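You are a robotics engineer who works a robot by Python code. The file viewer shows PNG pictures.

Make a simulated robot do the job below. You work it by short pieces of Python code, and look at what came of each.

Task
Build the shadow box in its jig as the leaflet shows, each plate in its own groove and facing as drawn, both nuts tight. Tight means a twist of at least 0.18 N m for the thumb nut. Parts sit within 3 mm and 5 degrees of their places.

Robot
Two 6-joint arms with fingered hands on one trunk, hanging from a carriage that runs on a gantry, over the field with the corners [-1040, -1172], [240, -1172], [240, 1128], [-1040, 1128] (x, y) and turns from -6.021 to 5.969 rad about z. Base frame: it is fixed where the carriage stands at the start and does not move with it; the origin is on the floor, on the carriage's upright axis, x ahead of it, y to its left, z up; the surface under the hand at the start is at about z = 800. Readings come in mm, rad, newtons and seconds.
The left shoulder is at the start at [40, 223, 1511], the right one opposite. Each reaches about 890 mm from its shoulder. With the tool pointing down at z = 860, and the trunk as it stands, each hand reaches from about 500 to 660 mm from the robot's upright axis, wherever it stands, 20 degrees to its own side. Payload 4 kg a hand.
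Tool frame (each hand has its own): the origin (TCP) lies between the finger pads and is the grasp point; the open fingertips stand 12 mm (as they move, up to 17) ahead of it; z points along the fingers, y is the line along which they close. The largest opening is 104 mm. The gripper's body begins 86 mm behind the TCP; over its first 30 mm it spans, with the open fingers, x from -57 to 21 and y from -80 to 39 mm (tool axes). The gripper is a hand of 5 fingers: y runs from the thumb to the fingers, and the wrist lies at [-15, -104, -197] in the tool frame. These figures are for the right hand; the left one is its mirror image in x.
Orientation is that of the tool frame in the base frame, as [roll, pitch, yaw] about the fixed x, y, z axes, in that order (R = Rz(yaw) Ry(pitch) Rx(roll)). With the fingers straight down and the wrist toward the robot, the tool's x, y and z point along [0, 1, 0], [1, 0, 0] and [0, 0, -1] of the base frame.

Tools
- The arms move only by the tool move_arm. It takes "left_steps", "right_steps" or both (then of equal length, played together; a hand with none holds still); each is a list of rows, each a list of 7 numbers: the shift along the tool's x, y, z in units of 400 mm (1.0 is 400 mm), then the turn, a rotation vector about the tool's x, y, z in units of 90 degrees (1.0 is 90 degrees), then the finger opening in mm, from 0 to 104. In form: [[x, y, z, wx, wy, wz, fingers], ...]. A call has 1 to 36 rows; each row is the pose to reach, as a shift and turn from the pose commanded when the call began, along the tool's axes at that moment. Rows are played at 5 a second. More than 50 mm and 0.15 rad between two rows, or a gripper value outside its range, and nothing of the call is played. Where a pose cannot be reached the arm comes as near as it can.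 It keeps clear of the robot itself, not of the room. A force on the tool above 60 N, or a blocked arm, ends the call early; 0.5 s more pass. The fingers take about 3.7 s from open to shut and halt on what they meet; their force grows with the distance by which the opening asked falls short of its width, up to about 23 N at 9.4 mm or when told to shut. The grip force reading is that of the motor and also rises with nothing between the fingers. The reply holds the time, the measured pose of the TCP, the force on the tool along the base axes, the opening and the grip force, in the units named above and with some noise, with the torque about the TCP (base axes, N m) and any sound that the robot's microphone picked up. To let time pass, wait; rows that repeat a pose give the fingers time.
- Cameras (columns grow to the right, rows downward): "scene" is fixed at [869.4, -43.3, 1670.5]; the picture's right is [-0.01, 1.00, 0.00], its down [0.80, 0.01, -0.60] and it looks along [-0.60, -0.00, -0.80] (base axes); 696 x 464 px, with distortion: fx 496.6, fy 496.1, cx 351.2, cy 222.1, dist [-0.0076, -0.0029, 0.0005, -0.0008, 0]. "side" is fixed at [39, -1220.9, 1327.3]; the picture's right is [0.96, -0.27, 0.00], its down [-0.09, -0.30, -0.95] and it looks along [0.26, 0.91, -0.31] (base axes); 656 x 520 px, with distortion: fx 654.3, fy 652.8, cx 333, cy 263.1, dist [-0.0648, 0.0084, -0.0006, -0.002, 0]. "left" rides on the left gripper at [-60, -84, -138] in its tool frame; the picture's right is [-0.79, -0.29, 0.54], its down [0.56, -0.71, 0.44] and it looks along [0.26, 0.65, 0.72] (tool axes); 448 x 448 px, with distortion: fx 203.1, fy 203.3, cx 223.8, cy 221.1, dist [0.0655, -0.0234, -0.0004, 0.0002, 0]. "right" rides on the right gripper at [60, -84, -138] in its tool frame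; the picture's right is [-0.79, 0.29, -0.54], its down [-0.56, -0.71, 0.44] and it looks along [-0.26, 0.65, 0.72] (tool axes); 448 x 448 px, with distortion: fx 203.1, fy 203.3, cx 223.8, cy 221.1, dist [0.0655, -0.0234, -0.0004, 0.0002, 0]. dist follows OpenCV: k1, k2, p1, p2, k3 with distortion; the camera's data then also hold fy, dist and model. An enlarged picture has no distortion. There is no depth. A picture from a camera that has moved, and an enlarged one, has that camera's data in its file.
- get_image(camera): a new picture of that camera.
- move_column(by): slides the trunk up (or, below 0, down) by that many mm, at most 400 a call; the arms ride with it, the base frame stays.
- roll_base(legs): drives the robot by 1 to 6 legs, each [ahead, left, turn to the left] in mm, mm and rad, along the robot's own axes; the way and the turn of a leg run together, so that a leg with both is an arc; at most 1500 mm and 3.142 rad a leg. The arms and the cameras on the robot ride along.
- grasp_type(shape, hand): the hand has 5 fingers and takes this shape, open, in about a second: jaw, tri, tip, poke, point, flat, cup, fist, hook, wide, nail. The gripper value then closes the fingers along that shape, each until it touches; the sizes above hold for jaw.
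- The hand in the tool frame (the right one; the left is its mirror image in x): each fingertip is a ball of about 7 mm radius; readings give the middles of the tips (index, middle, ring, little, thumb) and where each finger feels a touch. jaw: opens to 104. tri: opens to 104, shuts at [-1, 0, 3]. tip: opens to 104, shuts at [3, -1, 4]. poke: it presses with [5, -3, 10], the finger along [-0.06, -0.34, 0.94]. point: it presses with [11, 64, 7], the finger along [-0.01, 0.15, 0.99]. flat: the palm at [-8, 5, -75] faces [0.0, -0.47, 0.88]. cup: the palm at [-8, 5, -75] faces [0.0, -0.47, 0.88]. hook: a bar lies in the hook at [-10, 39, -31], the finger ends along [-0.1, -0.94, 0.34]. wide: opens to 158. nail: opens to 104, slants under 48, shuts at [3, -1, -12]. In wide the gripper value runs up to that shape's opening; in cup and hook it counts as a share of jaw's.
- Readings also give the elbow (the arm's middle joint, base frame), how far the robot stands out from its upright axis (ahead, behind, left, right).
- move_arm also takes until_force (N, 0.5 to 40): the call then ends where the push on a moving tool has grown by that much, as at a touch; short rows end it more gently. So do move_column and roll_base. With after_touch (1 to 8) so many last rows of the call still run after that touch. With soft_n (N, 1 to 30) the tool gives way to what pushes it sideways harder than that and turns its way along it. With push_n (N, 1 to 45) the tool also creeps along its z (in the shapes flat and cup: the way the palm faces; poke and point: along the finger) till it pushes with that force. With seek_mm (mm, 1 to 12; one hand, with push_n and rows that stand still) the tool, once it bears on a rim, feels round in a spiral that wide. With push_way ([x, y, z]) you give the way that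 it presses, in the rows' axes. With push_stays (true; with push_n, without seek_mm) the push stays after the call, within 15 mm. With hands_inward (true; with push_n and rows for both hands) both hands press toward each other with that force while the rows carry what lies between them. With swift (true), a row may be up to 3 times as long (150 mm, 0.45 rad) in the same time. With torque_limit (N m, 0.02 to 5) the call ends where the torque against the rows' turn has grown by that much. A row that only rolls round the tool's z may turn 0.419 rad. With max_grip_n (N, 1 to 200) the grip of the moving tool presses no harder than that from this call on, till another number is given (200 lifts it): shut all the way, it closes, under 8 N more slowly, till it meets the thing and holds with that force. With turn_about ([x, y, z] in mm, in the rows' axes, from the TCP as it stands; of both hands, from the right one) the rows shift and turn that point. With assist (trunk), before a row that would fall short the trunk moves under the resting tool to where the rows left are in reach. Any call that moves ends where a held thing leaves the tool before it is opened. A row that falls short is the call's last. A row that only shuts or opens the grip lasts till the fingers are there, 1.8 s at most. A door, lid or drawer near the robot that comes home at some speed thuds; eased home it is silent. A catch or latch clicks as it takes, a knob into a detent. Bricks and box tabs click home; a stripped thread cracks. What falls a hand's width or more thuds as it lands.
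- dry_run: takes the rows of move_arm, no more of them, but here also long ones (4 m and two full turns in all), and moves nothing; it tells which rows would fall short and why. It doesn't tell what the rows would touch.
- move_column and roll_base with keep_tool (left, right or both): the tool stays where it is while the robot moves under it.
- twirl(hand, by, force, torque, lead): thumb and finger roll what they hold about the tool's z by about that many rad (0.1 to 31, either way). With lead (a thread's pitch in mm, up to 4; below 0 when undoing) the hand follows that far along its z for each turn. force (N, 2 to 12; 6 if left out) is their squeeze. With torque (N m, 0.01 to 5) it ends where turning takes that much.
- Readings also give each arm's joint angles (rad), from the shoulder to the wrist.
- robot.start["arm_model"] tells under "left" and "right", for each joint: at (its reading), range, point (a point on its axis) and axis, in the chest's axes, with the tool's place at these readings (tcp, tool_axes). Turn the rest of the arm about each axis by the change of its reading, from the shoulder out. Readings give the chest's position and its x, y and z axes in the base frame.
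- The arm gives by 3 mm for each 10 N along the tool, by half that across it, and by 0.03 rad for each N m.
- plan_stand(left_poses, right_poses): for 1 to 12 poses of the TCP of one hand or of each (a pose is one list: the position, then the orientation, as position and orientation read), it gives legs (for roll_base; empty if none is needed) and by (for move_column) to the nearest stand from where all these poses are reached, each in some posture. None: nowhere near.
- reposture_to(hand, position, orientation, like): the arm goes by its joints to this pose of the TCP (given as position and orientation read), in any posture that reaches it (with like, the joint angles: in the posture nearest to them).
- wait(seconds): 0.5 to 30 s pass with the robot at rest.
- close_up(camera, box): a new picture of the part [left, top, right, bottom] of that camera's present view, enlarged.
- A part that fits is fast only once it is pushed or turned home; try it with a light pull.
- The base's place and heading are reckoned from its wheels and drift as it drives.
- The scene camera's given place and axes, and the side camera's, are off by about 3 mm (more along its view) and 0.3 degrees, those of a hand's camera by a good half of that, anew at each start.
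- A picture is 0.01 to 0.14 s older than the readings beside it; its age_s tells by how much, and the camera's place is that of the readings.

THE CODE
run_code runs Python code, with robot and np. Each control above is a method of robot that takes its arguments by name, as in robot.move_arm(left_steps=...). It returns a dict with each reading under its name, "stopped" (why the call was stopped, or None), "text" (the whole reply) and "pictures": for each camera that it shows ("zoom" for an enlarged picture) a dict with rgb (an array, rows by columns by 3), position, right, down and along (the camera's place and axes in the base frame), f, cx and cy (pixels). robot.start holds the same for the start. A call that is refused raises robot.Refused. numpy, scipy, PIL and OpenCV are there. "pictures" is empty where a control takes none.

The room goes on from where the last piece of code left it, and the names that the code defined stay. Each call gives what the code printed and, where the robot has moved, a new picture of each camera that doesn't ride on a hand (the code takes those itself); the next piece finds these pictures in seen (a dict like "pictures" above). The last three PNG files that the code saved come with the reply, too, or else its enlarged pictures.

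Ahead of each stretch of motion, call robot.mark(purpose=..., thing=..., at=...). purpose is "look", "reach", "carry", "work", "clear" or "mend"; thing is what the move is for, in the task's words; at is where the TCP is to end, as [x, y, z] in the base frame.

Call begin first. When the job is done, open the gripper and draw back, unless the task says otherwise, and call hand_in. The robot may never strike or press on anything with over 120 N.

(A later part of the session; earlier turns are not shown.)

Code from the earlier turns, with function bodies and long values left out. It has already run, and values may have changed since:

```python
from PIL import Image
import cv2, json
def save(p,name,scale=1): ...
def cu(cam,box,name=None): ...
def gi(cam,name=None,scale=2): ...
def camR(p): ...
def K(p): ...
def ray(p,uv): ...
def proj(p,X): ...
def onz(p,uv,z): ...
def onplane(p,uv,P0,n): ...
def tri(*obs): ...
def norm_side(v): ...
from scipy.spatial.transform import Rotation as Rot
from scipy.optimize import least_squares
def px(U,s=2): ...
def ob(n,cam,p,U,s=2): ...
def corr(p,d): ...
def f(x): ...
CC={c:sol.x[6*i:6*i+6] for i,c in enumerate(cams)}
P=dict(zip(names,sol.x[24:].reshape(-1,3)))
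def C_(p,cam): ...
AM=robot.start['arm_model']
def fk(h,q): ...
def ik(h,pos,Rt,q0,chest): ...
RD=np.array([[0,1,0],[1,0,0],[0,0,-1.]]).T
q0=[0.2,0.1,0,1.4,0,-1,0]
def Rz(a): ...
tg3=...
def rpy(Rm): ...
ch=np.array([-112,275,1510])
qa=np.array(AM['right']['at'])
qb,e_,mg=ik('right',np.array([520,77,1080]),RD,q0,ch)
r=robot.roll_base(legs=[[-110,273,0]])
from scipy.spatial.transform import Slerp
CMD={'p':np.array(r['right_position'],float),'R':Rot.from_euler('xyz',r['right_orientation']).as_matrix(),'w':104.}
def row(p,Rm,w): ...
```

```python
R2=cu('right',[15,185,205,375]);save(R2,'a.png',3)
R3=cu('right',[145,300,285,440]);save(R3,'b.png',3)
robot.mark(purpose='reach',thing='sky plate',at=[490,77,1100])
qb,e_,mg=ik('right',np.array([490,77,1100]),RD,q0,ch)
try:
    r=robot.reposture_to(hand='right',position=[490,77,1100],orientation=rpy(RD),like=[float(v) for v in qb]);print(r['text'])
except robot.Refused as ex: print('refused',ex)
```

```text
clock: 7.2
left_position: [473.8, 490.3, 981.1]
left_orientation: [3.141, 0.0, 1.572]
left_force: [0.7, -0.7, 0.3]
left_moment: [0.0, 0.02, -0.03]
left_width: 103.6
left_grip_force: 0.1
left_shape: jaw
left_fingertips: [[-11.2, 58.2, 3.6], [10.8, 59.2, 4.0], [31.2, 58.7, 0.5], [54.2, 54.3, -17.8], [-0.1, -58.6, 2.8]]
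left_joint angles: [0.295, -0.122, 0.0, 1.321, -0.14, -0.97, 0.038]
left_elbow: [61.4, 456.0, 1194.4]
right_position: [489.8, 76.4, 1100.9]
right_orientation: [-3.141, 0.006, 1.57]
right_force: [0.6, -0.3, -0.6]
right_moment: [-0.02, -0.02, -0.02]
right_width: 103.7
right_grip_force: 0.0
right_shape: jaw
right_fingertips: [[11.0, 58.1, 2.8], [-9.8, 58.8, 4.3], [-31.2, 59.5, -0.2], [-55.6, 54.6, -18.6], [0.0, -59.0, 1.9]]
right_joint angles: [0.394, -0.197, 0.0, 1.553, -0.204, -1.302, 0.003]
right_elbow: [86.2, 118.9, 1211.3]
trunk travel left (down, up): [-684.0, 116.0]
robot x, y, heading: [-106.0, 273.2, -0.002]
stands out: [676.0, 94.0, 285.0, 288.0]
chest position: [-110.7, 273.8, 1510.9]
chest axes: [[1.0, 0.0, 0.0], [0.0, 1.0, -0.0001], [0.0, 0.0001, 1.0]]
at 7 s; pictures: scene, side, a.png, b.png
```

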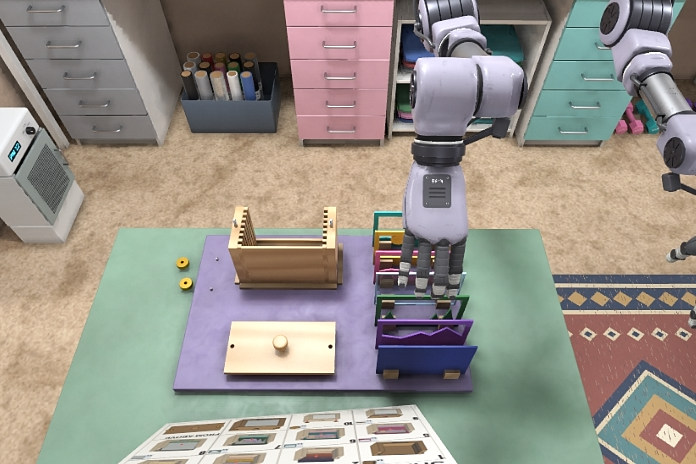

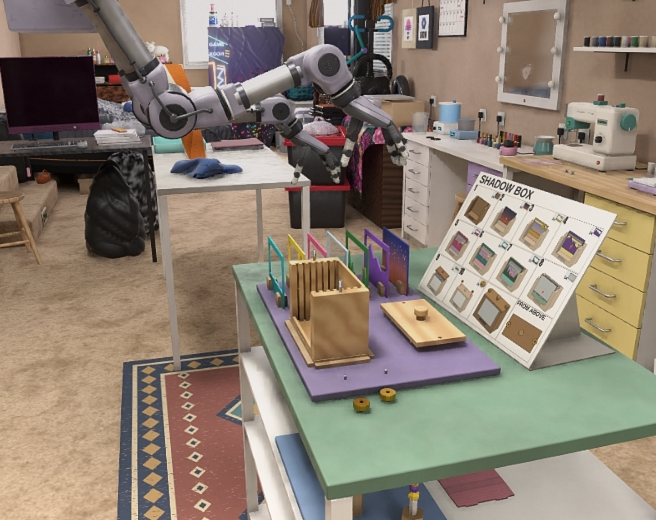

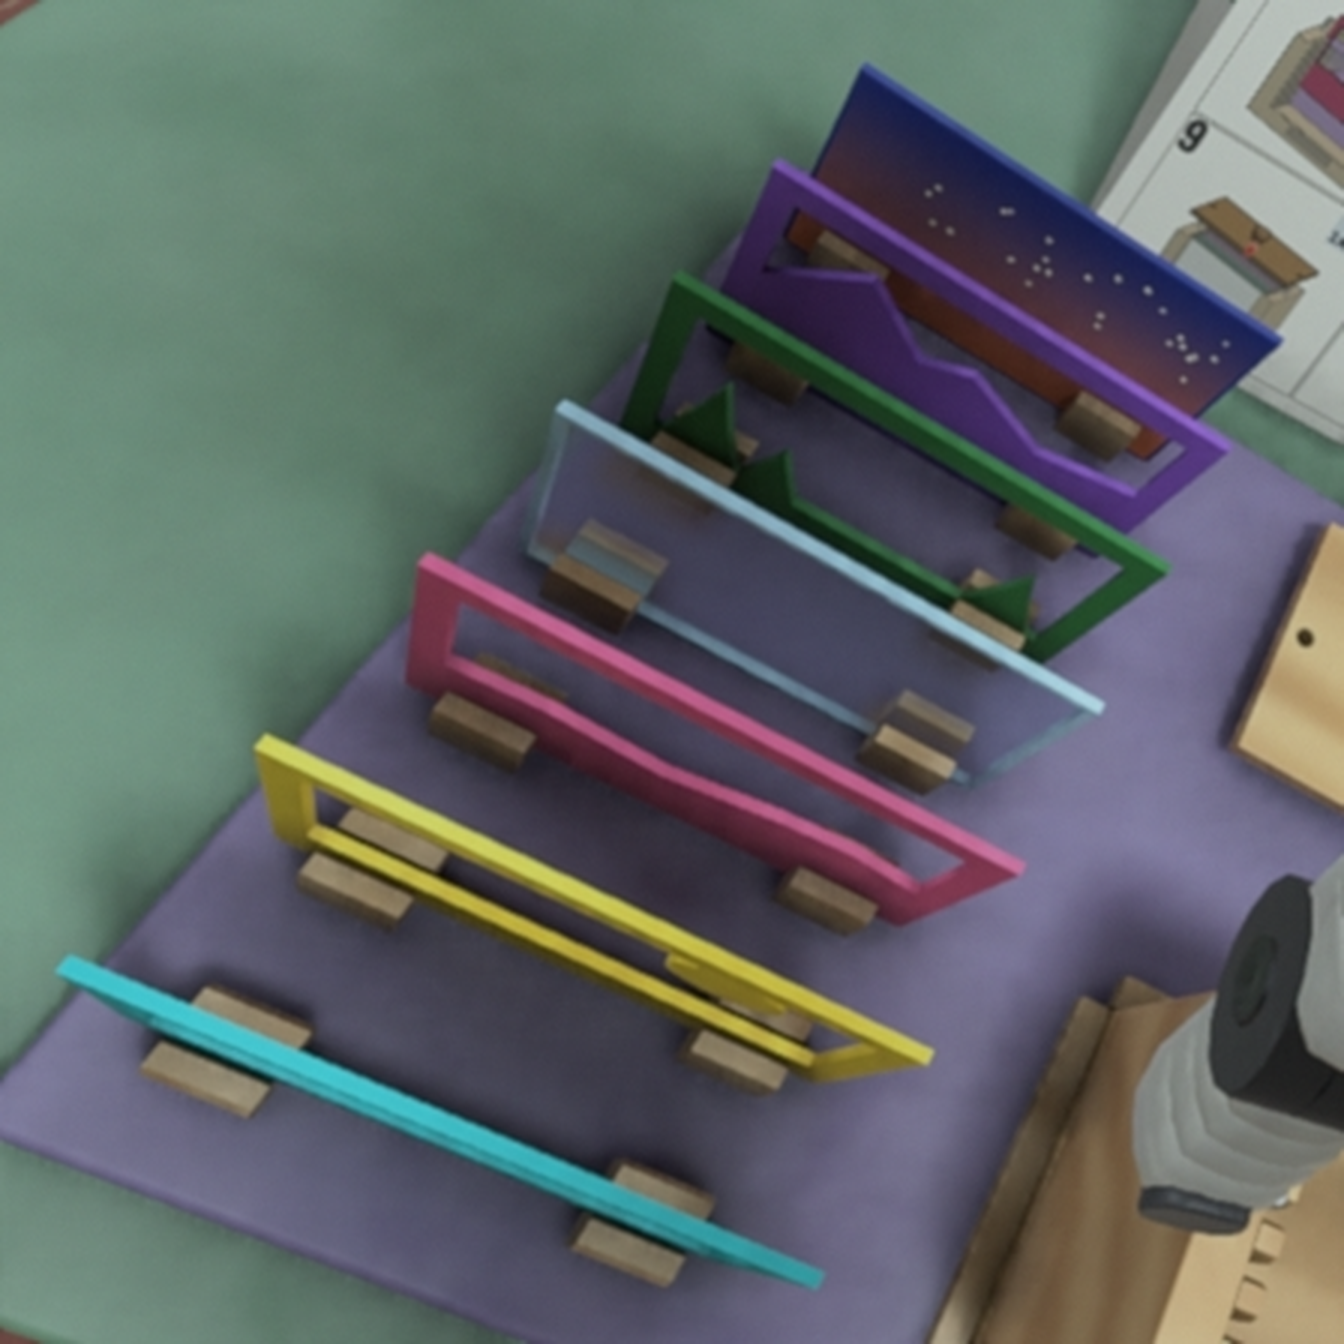

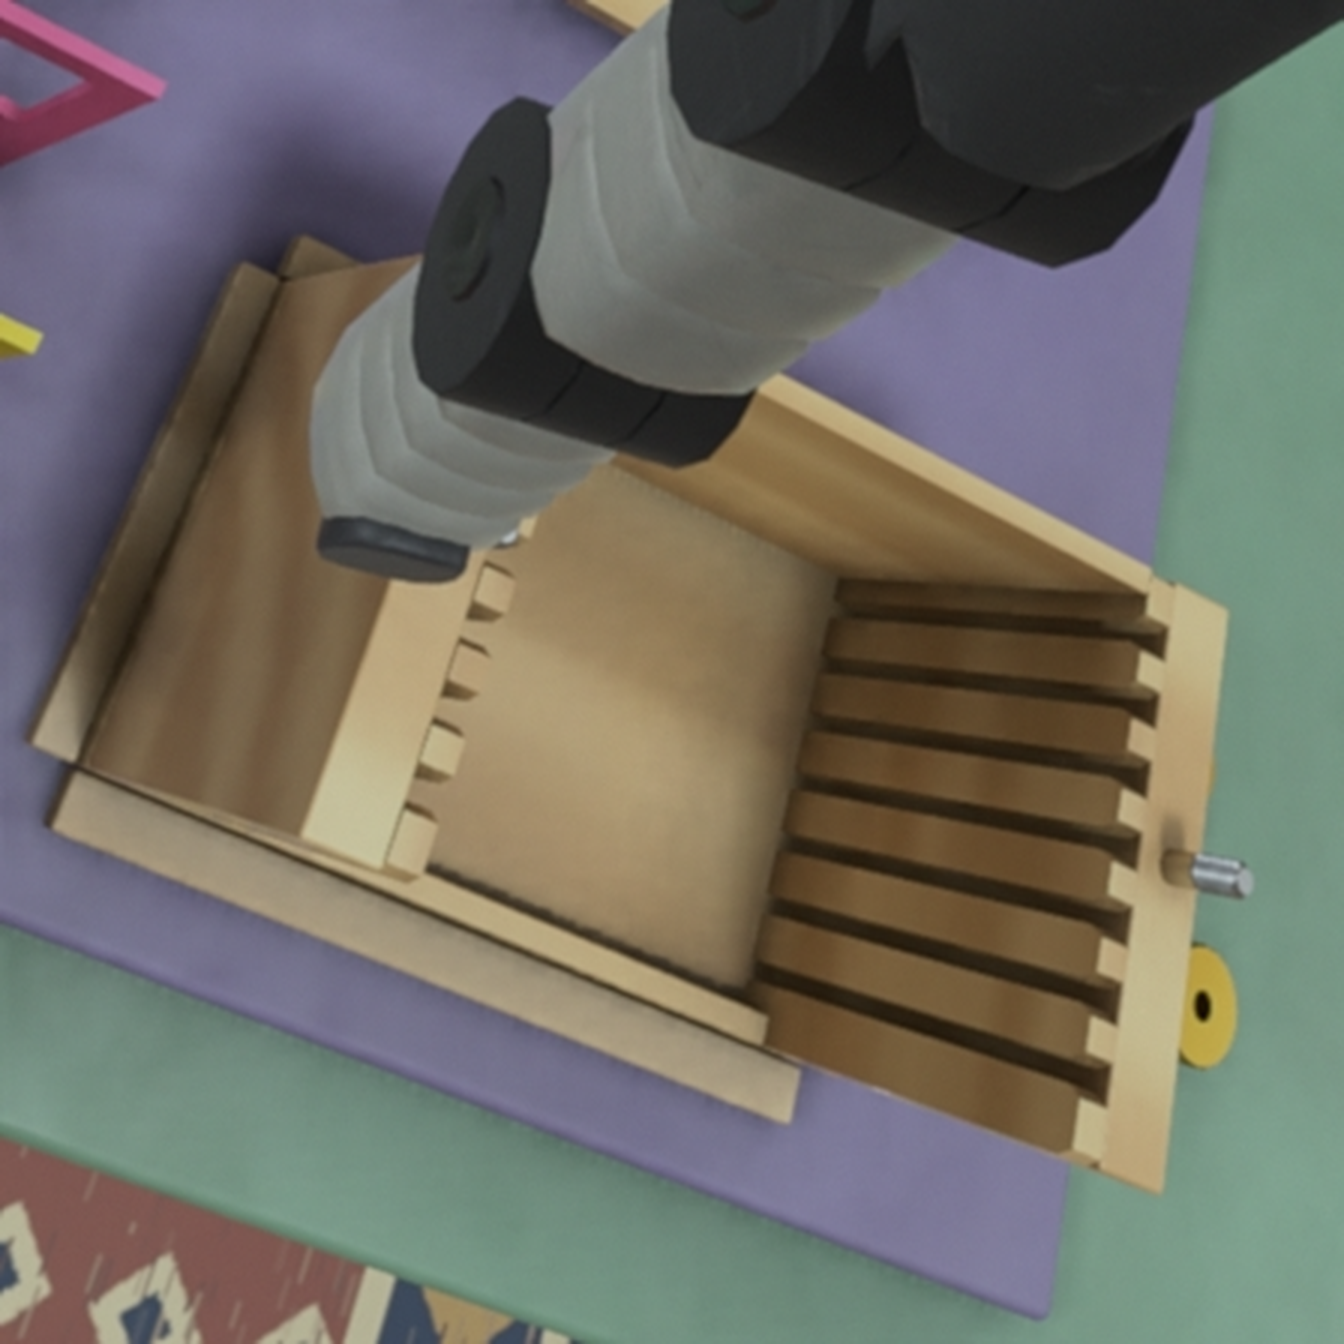

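```python
def pnp(obs):
    def g(d): return np.concatenate([(proj(corr(p,d),P[n])-uv) for p,n,uv in obs])
    s=least_squares(g,np.zeros(6),x_scale=[1,1,1,.003,.003,.003]);return s.x,np.sqrt(np.mean(s.fun**2))
obs=[(R2,n,px(u,3)) for n,u in [('teal+',(62,964)),('teal-',(821,1281)),('yellow+',(261,741)),('yellow-',(931,1058)),('pink+',(424,557)),('pink-',(1022,871)),('glass+',(561,405)),('glass-',(1102,709)),('green+',(678,274)),('green-',(1168,571)),('purple+',(778,162)),('purple-',(1227,450)),('blue+',(865,66)),('blue-',(1280,342)),('lidH+',(1305,637))]]
obs3=[(R3,n,px(u,3)) for n,u in [('boxF+',(301,838)),('boxF-',(1162,1194)),('boxB-',(1229,610)),('stud-',(1246,879)),('nut1',(1202,1005))]]
d,e_=pnp(obs+obs3);print(d[:3],np.degrees(d[3:]),e_,R2['position'],R3['position'])
print('before drive',CC['right'][:3],np.degrees(CC['right'][3:]))
CMD={'p':np.array([490,77,1100.]),'R':RD.copy(),'w':104.}
def show(r):
    for l in r['text'].split('\n'):
        if not l.startswith(('left_','stands','chest axes','trunk','robot x','right_elbow','right_shape')): print(l)
    print('stopped:',r['stopped'])
def path(pts,Rend=None,w=None,v=170,blend=30,n=None,wfrac=(0,1),rfrac=(0,1),acc=0.45):
    pts=[CMD['p']]+[np.array(p,float) for p in pts]
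    dense=[pts[0]]
    for i in range(1,len(pts)-1):
        a,b,c=pts[i-1:i+2];la=np.linalg.norm(a-b);lc=np.linalg.norm(c-b)
        bl=blend[i-1] if isinstance(blend,(list,tuple)) else blend
        A=b+(a-b)/la*min(bl,la*(1 if i==1 else .5));C=b+(c-b)/lc*min(bl,lc*(1 if i==len(pts)-2 else .5))
        for t in np.linspace(0,1,15): dense.append((1-t)**2*A+2*t*(1-t)*b+t*t*C)
    dense=np.array(dense+[pts[-1]]);s=np.r_[0,np.cumsum(np.linalg.norm(np.diff(dense,axis=0),axis=1))];Ls=s[-1]
    Rend=CMD['R'] if Rend is None else Rend;w=CMD['w'] if w is None else w
    ang=np.linalg.norm(Rot.from_matrix(CMD['R'].T@Rend).as_rotvec())
    if n is None: n=max(1,int(np.ceil(5*(max(Ls/v,ang/0.55/(rfrac[1]-rfrac[0]))+acc))))
    Tt=n/5;ta=min(acc,Tt/2);tt=np.linspace(0,Tt,401)
    vel=np.minimum(1,np.minimum(tt,Tt-tt)/ta) if ta>0 else np.ones_like(tt)
    u=np.r_[0,np.cumsum((vel[1:]+vel[:-1])/2)];u/=u[-1]
    sl=Slerp([0,1],Rot.from_matrix([CMD['R'],Rend]));out=[]
    for k in range(1,n+1):
        uk=np.interp(k/5,tt,u);p=np.array([np.interp(uk*Ls,s,dense[:,j]) for j in range(3)]) if Ls>1e-6 else pts[-1]
        wk=CMD['w']+(w-CMD['w'])*np.clip((k/n-wfrac[0])/(wfrac[1]-wfrac[0]),0,1)
        out.append((p,sl(np.clip((uk-rfrac[0])/(rfrac[1]-rfrac[0]),0,1)).as_matrix(),wk))
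    return out
def play(poses,quiet=False,**kw):
    global r
    r=robot.move_arm(right_steps=[row(*p) for p in poses],**kw)
    CMD['p'],CMD['R'],CMD['w']=np.array(poses[-1][0],float),poses[-1][1],poses[-1][2]
    if r['stopped'] or 'push_n' in kw or 'soft_n' in kw:
        CMD['p']=np.array(r['right_position'],float)
        if r['stopped'] and np.linalg.norm(Rot.from_matrix(poses[0][1].T@poses[-1][1]).as_rotvec())>1e-3: CMD['R']=Rot.from_euler('xyz',r['right_orientation']).as_matrix()
    if not quiet or r['stopped']: show(r)
    return r
def dry(poses): print(robot.dry_run(right_steps=[row(*p) for p in poses])['text'])
robot.mark(purpose='reach',thing='sky plate',at=[550,78,955])
r=robot.grasp_type(shape='tri',hand='right');show(r)
ps=path([[550,78,1010],[550,78,955]],w=26,n=12,blend=50,wfrac=(0,.8));dry(ps)
play(ps)
Rb=gi('right','a.png')
cu('side',[345,185,455,272],'b.png');cu('scene',[366,290,490,372],'c.png')
```

```text
[-2.82  0.72 -2.25] [-0.11 -0.33 -0.17] 0.47067811204799065 [ 271.1   92.5 1326.2] [ 271.1   92.5 1326.2]
before drive [ 0.51  1.28 -0.25] [-0.07  0.01 -0.04]
clock: 8.1
right_position: [489.8, 76.5, 1100.9]
right_orientation: [-3.141, 0.006, 1.57]
right_force: [-0.1, 0.0, 0.7]
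right_moment: [0.01, -0.01, -0.01]
right_width: 104.1
right_grip_force: 0.1
right_fingertips: [[11.0, 58.1, 2.8], [-9.8, 58.8, 4.3], [-25.7, -8.2, -49.8], [-42.2, -9.6, -57.7], [0.0, -59.0, 1.9]]
right_joint angles: [0.394, -0.197, 0.0, 1.553, -0.204, -1.302, 0.003]
chest position: [-110.7, 273.8, 1510.9]
stopped: None
every row is in reach
right fingertips at the last pose, as now bent (base frame): [[608.0, 89.0, 952.0], [609.0, 68.0, 951.0], [542.0, 52.0, 1006.0], [540.0, 36.0, 1012.0], [491.0, 78.0, 953.0]]
clock: 11.2
right_position: [550.7, 78.0, 954.9]
right_orientation: [-3.141, 0.006, 1.57]
right_force: [0.1, -0.4, -0.4]
right_moment: [0.02, 0.0, 0.01]
right_width: 26.0
right_grip_force: 0.0
right_fingertips: [[6.8, 19.6, 3.9], [-9.7, 20.5, 3.7], [-25.8, -7.9, -55.3], [-41.8, -10.0, -61.7], [-0.1, -21.9, 3.1]]
right_joint angles: [0.595, -0.127, 0.0, 0.744, -0.204, -0.703, 0.148]
right joints allow a turn about the tool's z of: [0.873, -0.698]
chest position: [-110.6, 273.9, 1510.9]
stopped: None
at 11 s; pictures: scene, side, a.png, b.png, c.png
```

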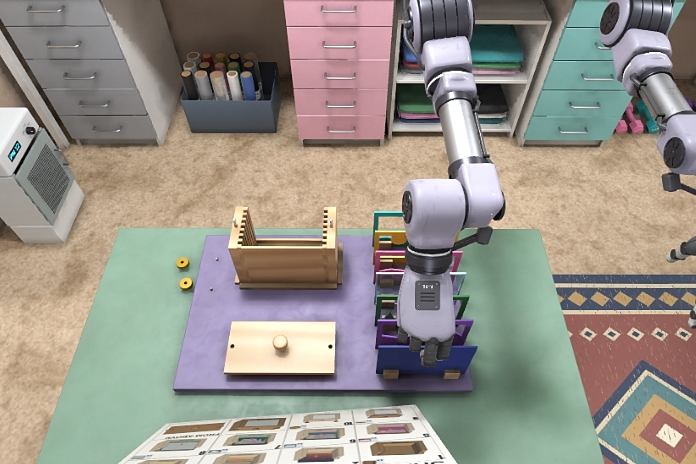

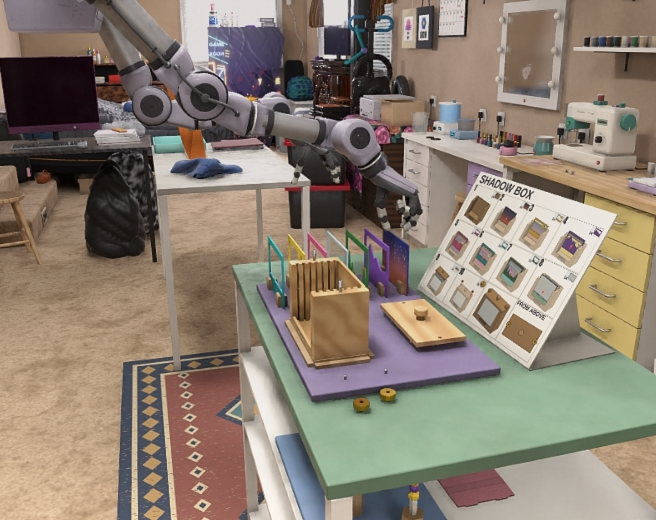

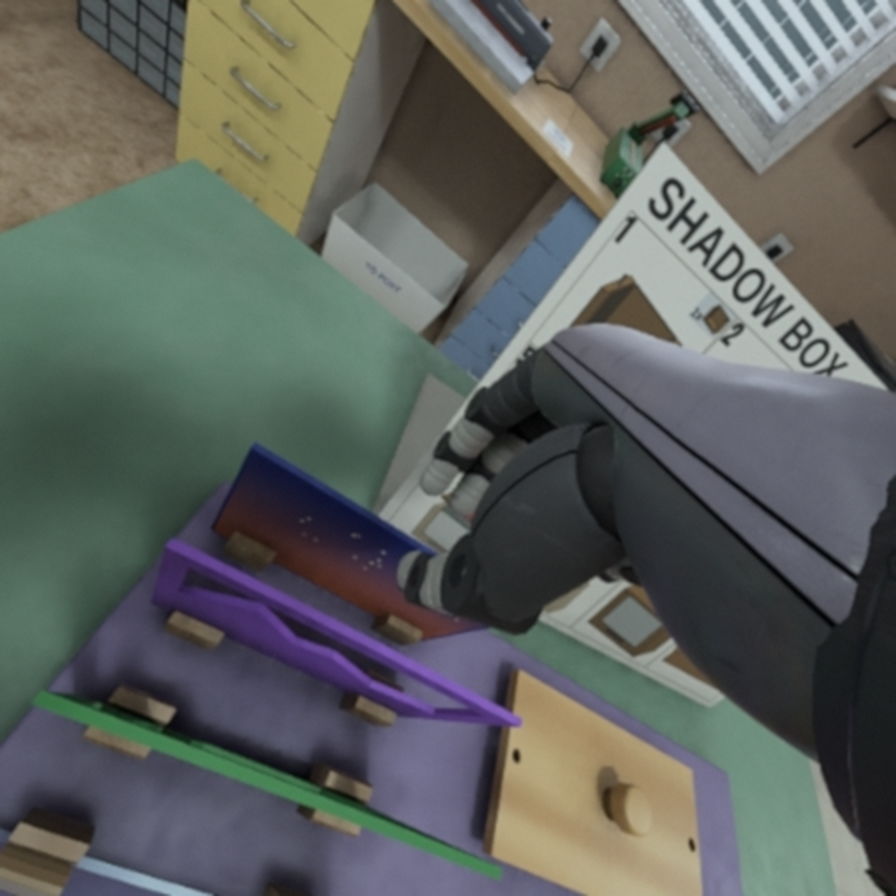

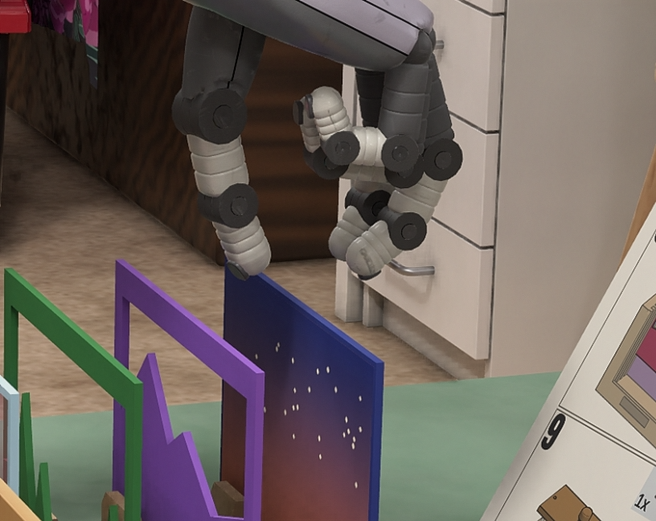

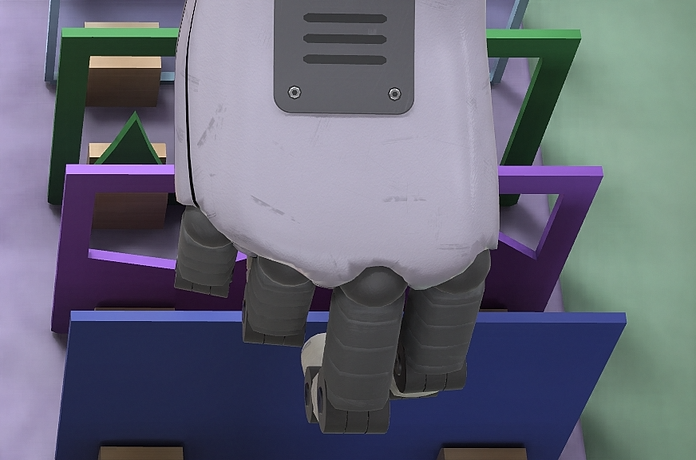

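```python
def pose(r): return np.array(r['right_position'],float),Rot.from_euler('xyz',r['right_orientation']).as_matrix()
def tips(r):
    p,Rm=pose(r);return p+np.array(r['right_fingertips'])@Rm.T
base={'scene':robot.start['pictures']['scene'],'side':robot.start['pictures']['side']}
def look(cam,X,size=None,name=None,s=2,pts=(),circ=(),lines=()):
    u=proj(C_(base[cam],cam),X);Wd,Ht=(116,78) if cam=='scene' else (110,87)
    if size: Wd,Ht=Wd*size,Ht*size
    p=C_(cu(cam,[max(0,u[0]-Wd/2),max(0,u[1]-Ht/2),u[0]+Wd/2,u[1]+Ht/2]),cam)
    if name: draw(p,name,s,pts,circ,lines)
    return p
def draw(p,name,s=2,pts=(),circ=(),lines=(),crop=None):
    im=np.array(Image.fromarray(p['rgb']).resize((p['rgb'].shape[1]*s,p['rgb'].shape[0]*s),Image.LANCZOS))
    U=lambda X:(proj(p,X)+.5)*s-.5
    for X in pts: cv2.drawMarker(im,tuple(int(round(v)) for v in U(X)),(255,0,0),cv2.MARKER_CROSS,10,1)
    for X,rad in circ:
        dd=(np.array(X)-p['position'])@p['along'];cv2.circle(im,tuple(int(round(v*16)) for v in U(X)),int(16*rad*p['f']*s/dd),(255,0,0),1,cv2.LINE_AA,4)
    for l in lines: cv2.polylines(im,[np.int32(np.round(U(l)*16))],False,(255,0,0),1,cv2.LINE_AA,4)
    if crop is not None:
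        c=U(crop[0]).astype(int);im=im[max(0,c[1]-crop[2]):c[1]+crop[2],max(0,c[0]-crop[1]):c[0]+crop[1]]
    if name: Image.fromarray(im).save(name)
    return im
tp=tips(r)
sa=look('side',[550,78,950],name='a.png',circ=[(t,7) for t in tp],pts=[P['blue+'],P['blue-']])
R4=cu('right',[10,195,265,448]);save(R4,'b.png',3)
R5=cu('right',[230,318,360,448]);save(R5,'c.png',3)
r4=r
```

```text
at 11 s; pictures: a.png, b.png, c.png
```

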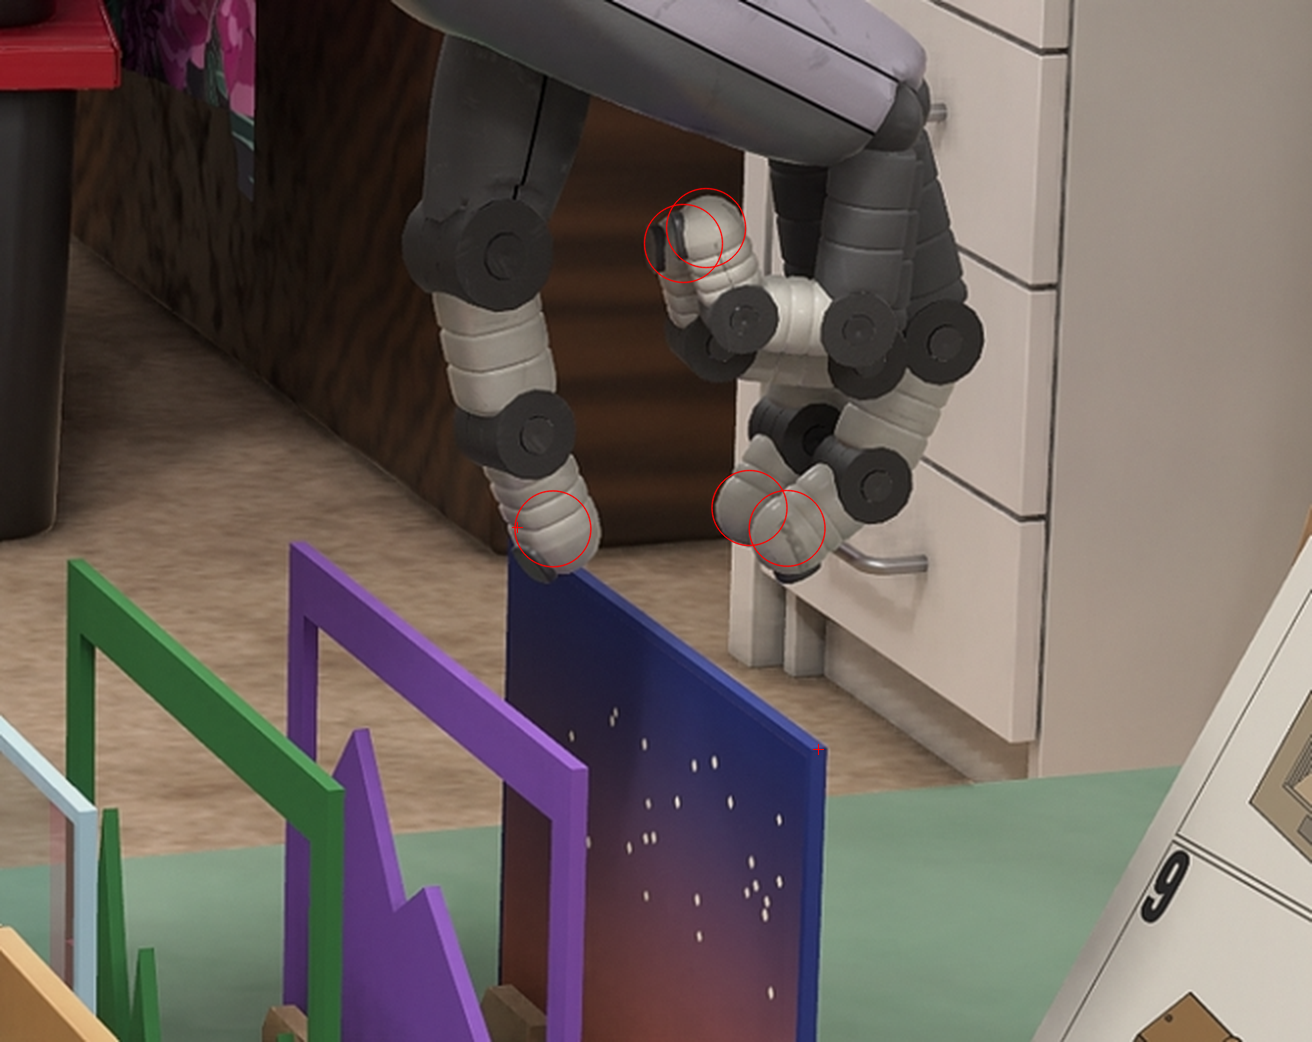

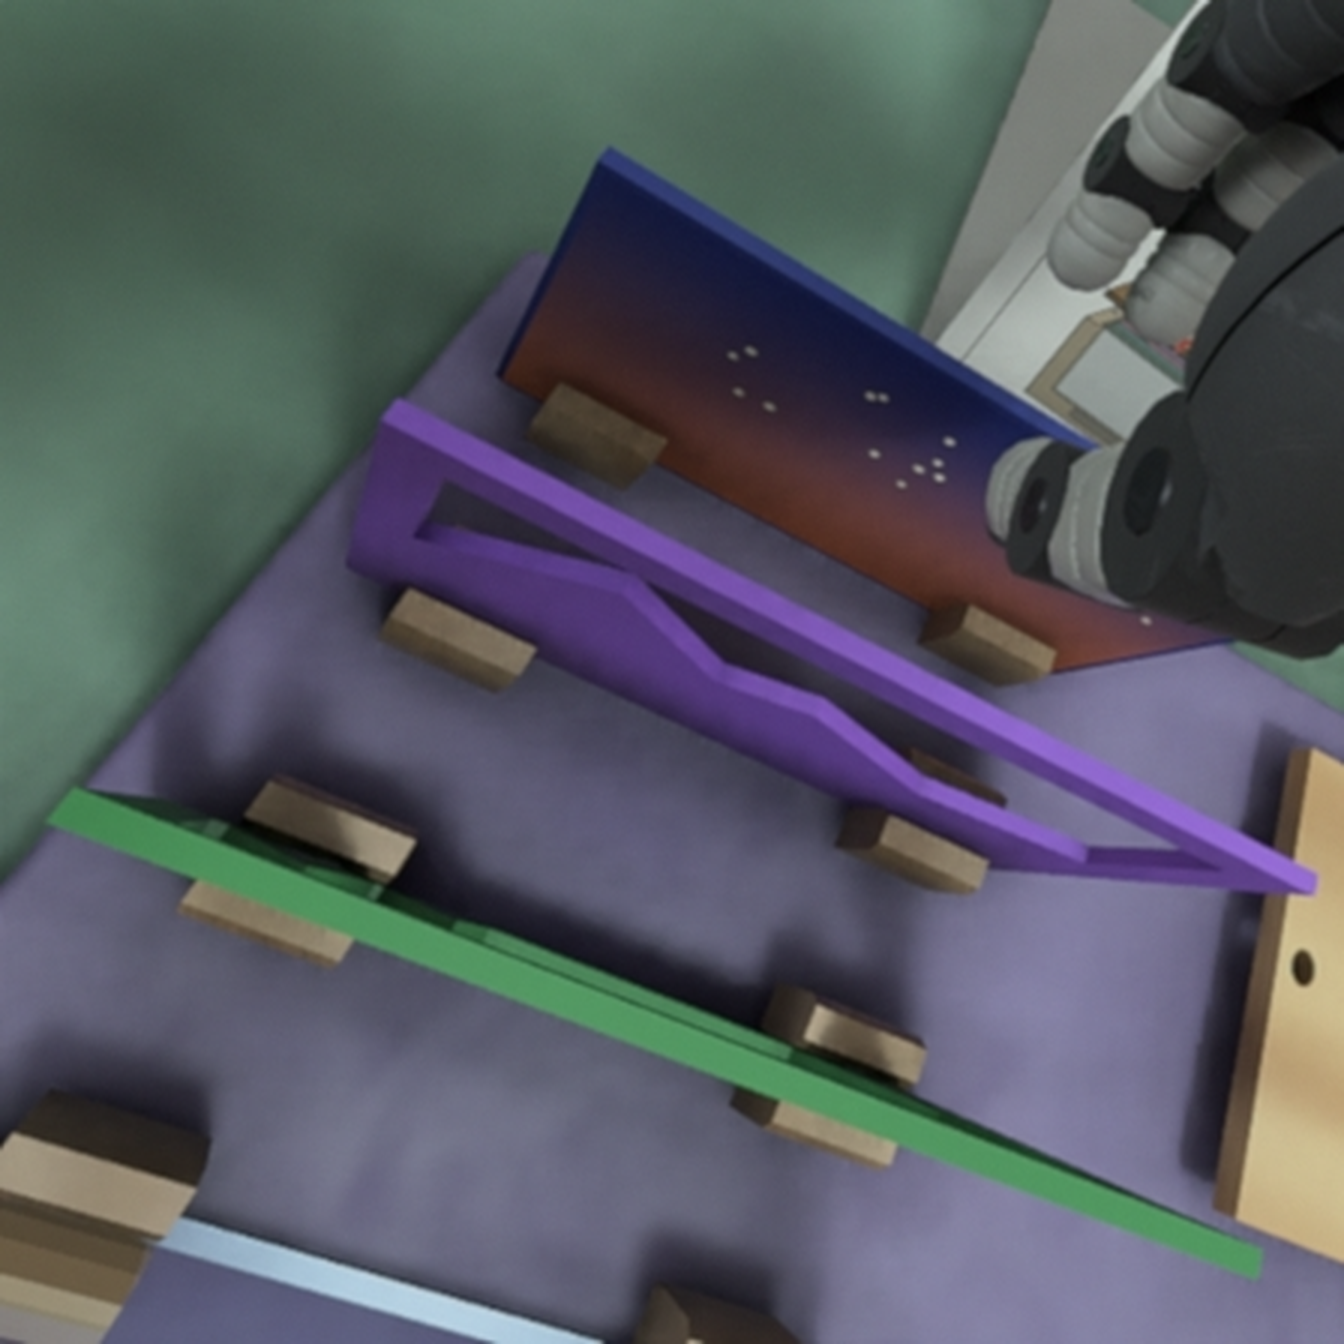

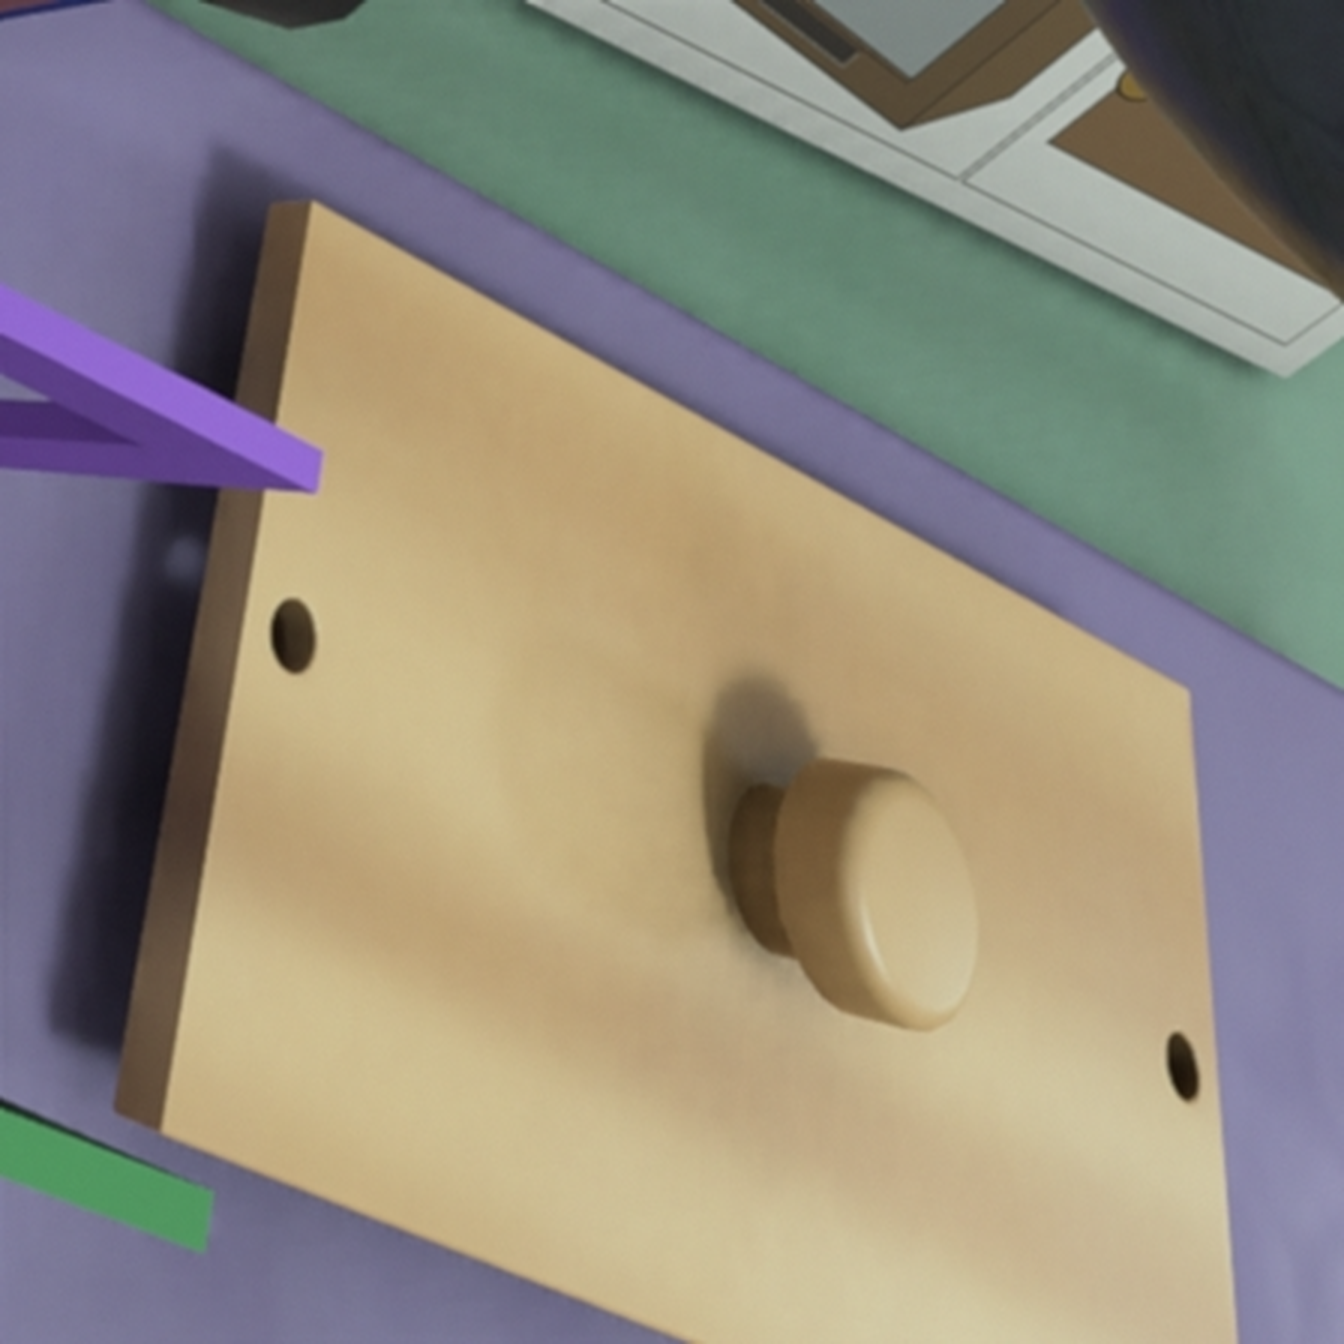

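```python
obs=[(R4,n,px(u,3)) for n,u in [('blue+',(605,154)),('purple+',(392,408)),('green+',(61,804)),('purple-',(1316,884)),('green-',(1261,1265))]]+[(R5,n,px(u,3)) for n,u in [('lidB+',(314,200)),('lidB-',(1189,690)),('lidF+',(161,1133)),('lidH+',(293,636)),('lidH-',(1182,1067))]]
d,e_=pnp(obs);print(d[:3],np.degrees(d[3:]),e_)
p_,R_=pose(r4);print('TCP by hand cam',R4['position']+d[:3]+Rot.from_rotvec(d[3:]).apply(p_-R4['position']),p_)
G=np.array([549.6,78,928.5])
robot.mark(purpose='reach',thing='sky plate',at=G.tolist())
ps=path([G],w=15,n=4)+[(G,RD,0)]
play(ps,max_grip_n=12)
tp=tips(r)
sa=look('side',[550,78,900],name='a.png',circ=[(t,7) for t in tp],pts=[P['blue+'],P['blue-']])
sc=look('scene',[550,78,900],name='b.png',pts=[P['blue+'],P['blue-']])
```

```text
[-1.74  0.47 -1.01] [-0.05 -0.29 -0.12] 0.5421356124225917
TCP by hand cam [549.53  78.17 954.37] [550.7  78.  954.9]
clock: 13.3
right_position: [548.6, 78.7, 927.3]
right_orientation: [-3.141, 0.006, 1.57]
right_force: [-1.0, 0.1, 0.9]
right_moment: [0.02, -0.01, 0.05]
right_width: 0.8
right_grip_force: 12.4
right_fingertips: [[6.1, 5.7, 4.1], [-10.0, 6.0, 3.7], [-26.0, -7.3, -56.6], [-42.6, -9.9, -62.8], [0.6, -8.0, 1.7]]
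right_touch: [[5.9, 1.2, 4.0], [-10.3, 1.2, 4.0], -, -, [-0.6, -2.5, 1.6]]
right_joint angles: [0.646, -0.12, 0.0, 0.553, -0.234, -0.567, 0.197]
right joints allow a turn about the tool's z of: [0.524, -0.524]
chest position: [-110.7, 273.8, 1510.9]
stopped: None
at 13 s; pictures: scene, side, a.png, b.png
```

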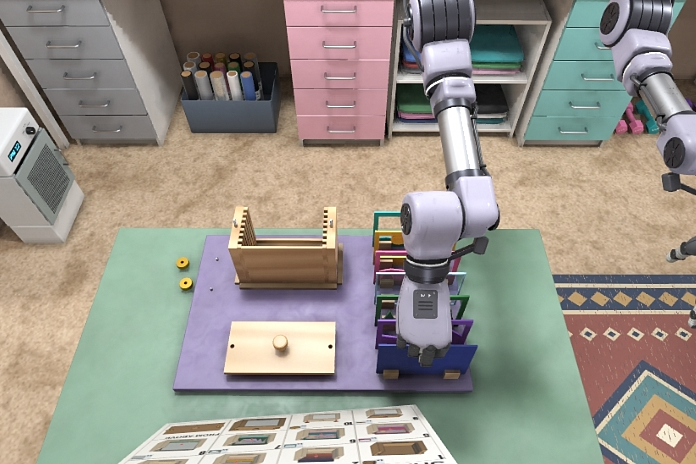

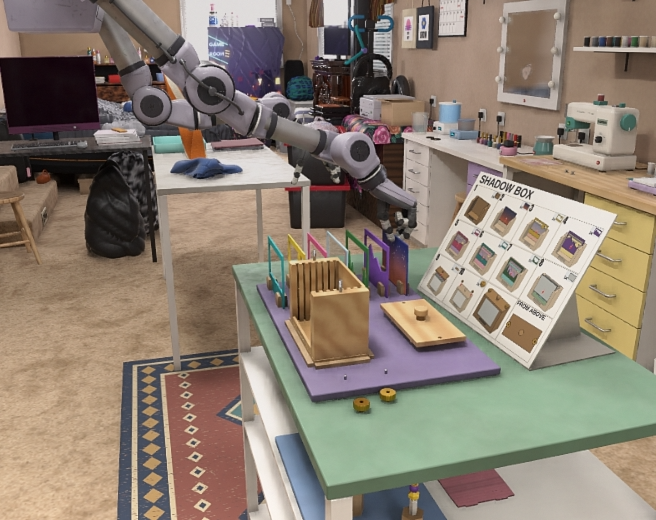

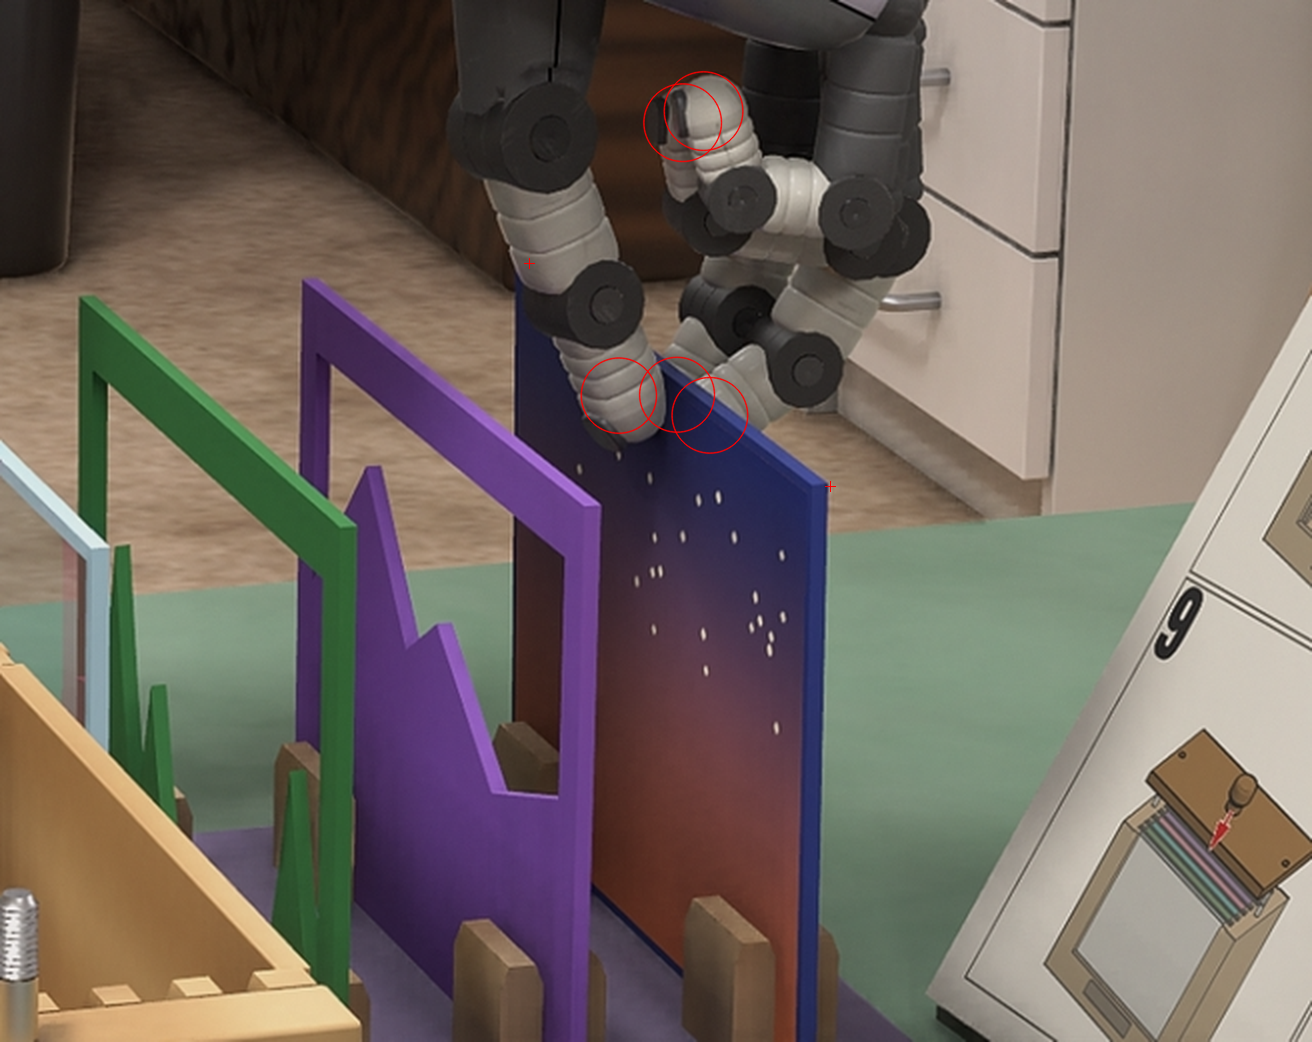

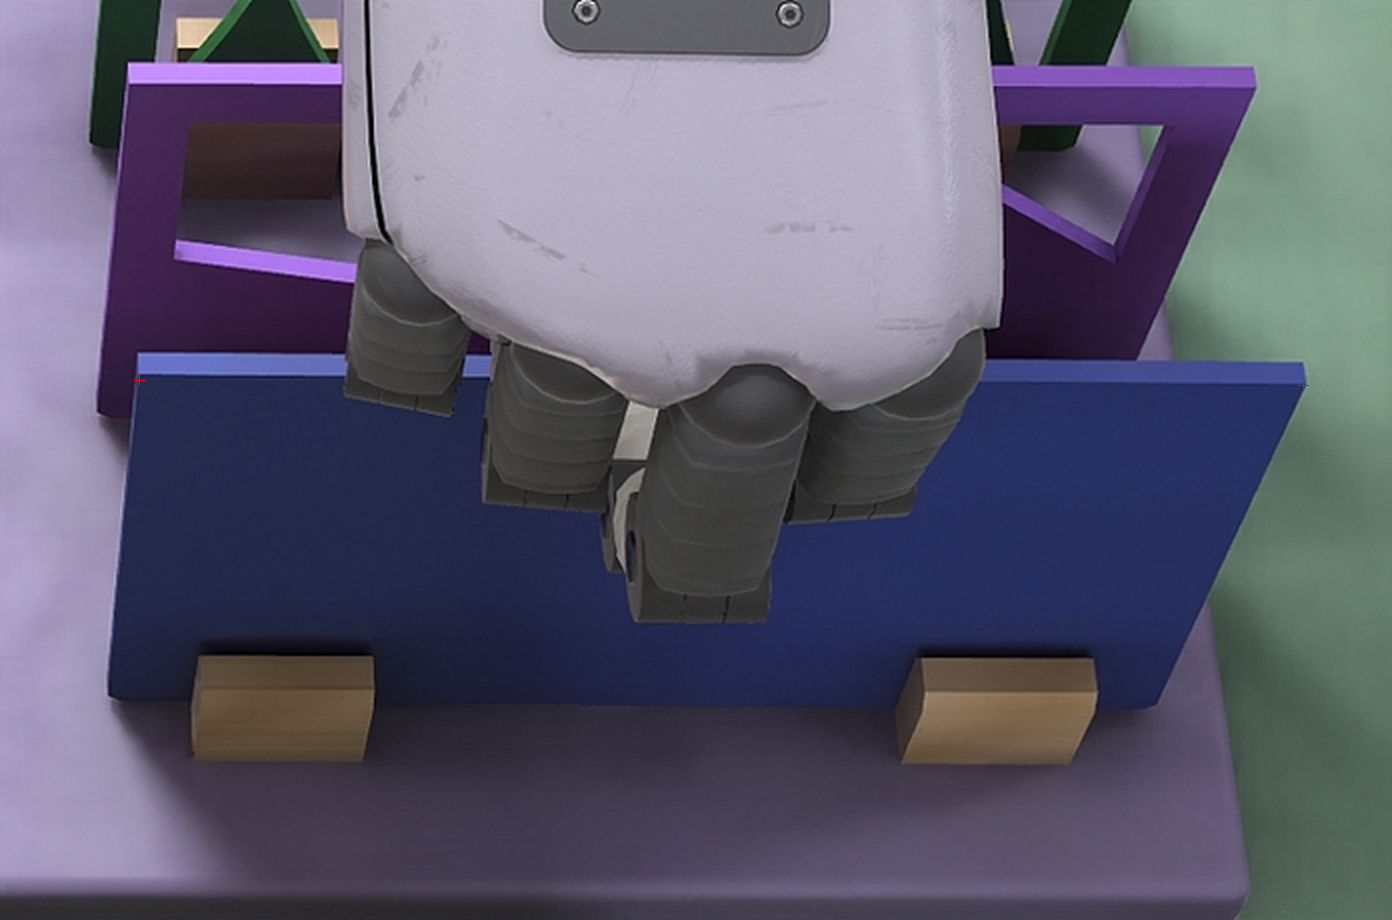

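```python
GX=[361.3-12.02*i for i in range(7)];BY=-167.9
tgt=np.array([GX[0]+1,BY+0.7,1072])
robot.mark(purpose='carry',thing='sky plate',at=tgt.tolist())
ps=path([[G[0],G[1],1095],[tgt[0],tgt[1],1095],tgt],v=160,blend=[42,23],acc=0.6)
dry(ps)
play(ps)
sa=look('side',[361,-168,1005],name='a.png',size=1.15)
sc=look('scene',[361,-168,1000],name='b.png',size=1.15)
Rb=gi('right','c.png')
```

```text
every row is in reach
right fingertips at the last pose, as now bent (base frame): [[368.0, -161.0, 1068.0], [368.0, -177.0, 1069.0], [355.0, -193.0, 1129.0], [352.0, -209.0, 1135.0], [354.0, -167.0, 1070.0]]
clock: 17.3
right_position: [362.9, -167.2, 1071.2]
right_orientation: [3.141, -0.003, 1.57]
right_force: [-1.1, -0.9, -0.5]
right_moment: [-0.01, 0.0, 0.01]
right_width: 0.7
right_grip_force: 12.4
right_fingertips: [[6.1, 5.7, 4.1], [-9.8, 5.1, 4.1], [-26.8, -2.9, -65.7], [-43.0, -6.8, -69.2], [-0.4, -6.4, 1.8]]
right_touch: [[5.6, 1.1, 3.3], [-9.9, 1.0, 3.3], -, -, [0.8, -1.7, 2.7]]
right_joint angles: [-0.07, 0.649, 0.0, 1.862, 0.541, -1.096, 0.197]
right joints allow a turn about the tool's z of: [2.094, -1.745]
chest position: [-110.7, 273.8, 1510.9]
stopped: None
at 17 s; pictures: scene, side, a.png, b.png, c.png
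```

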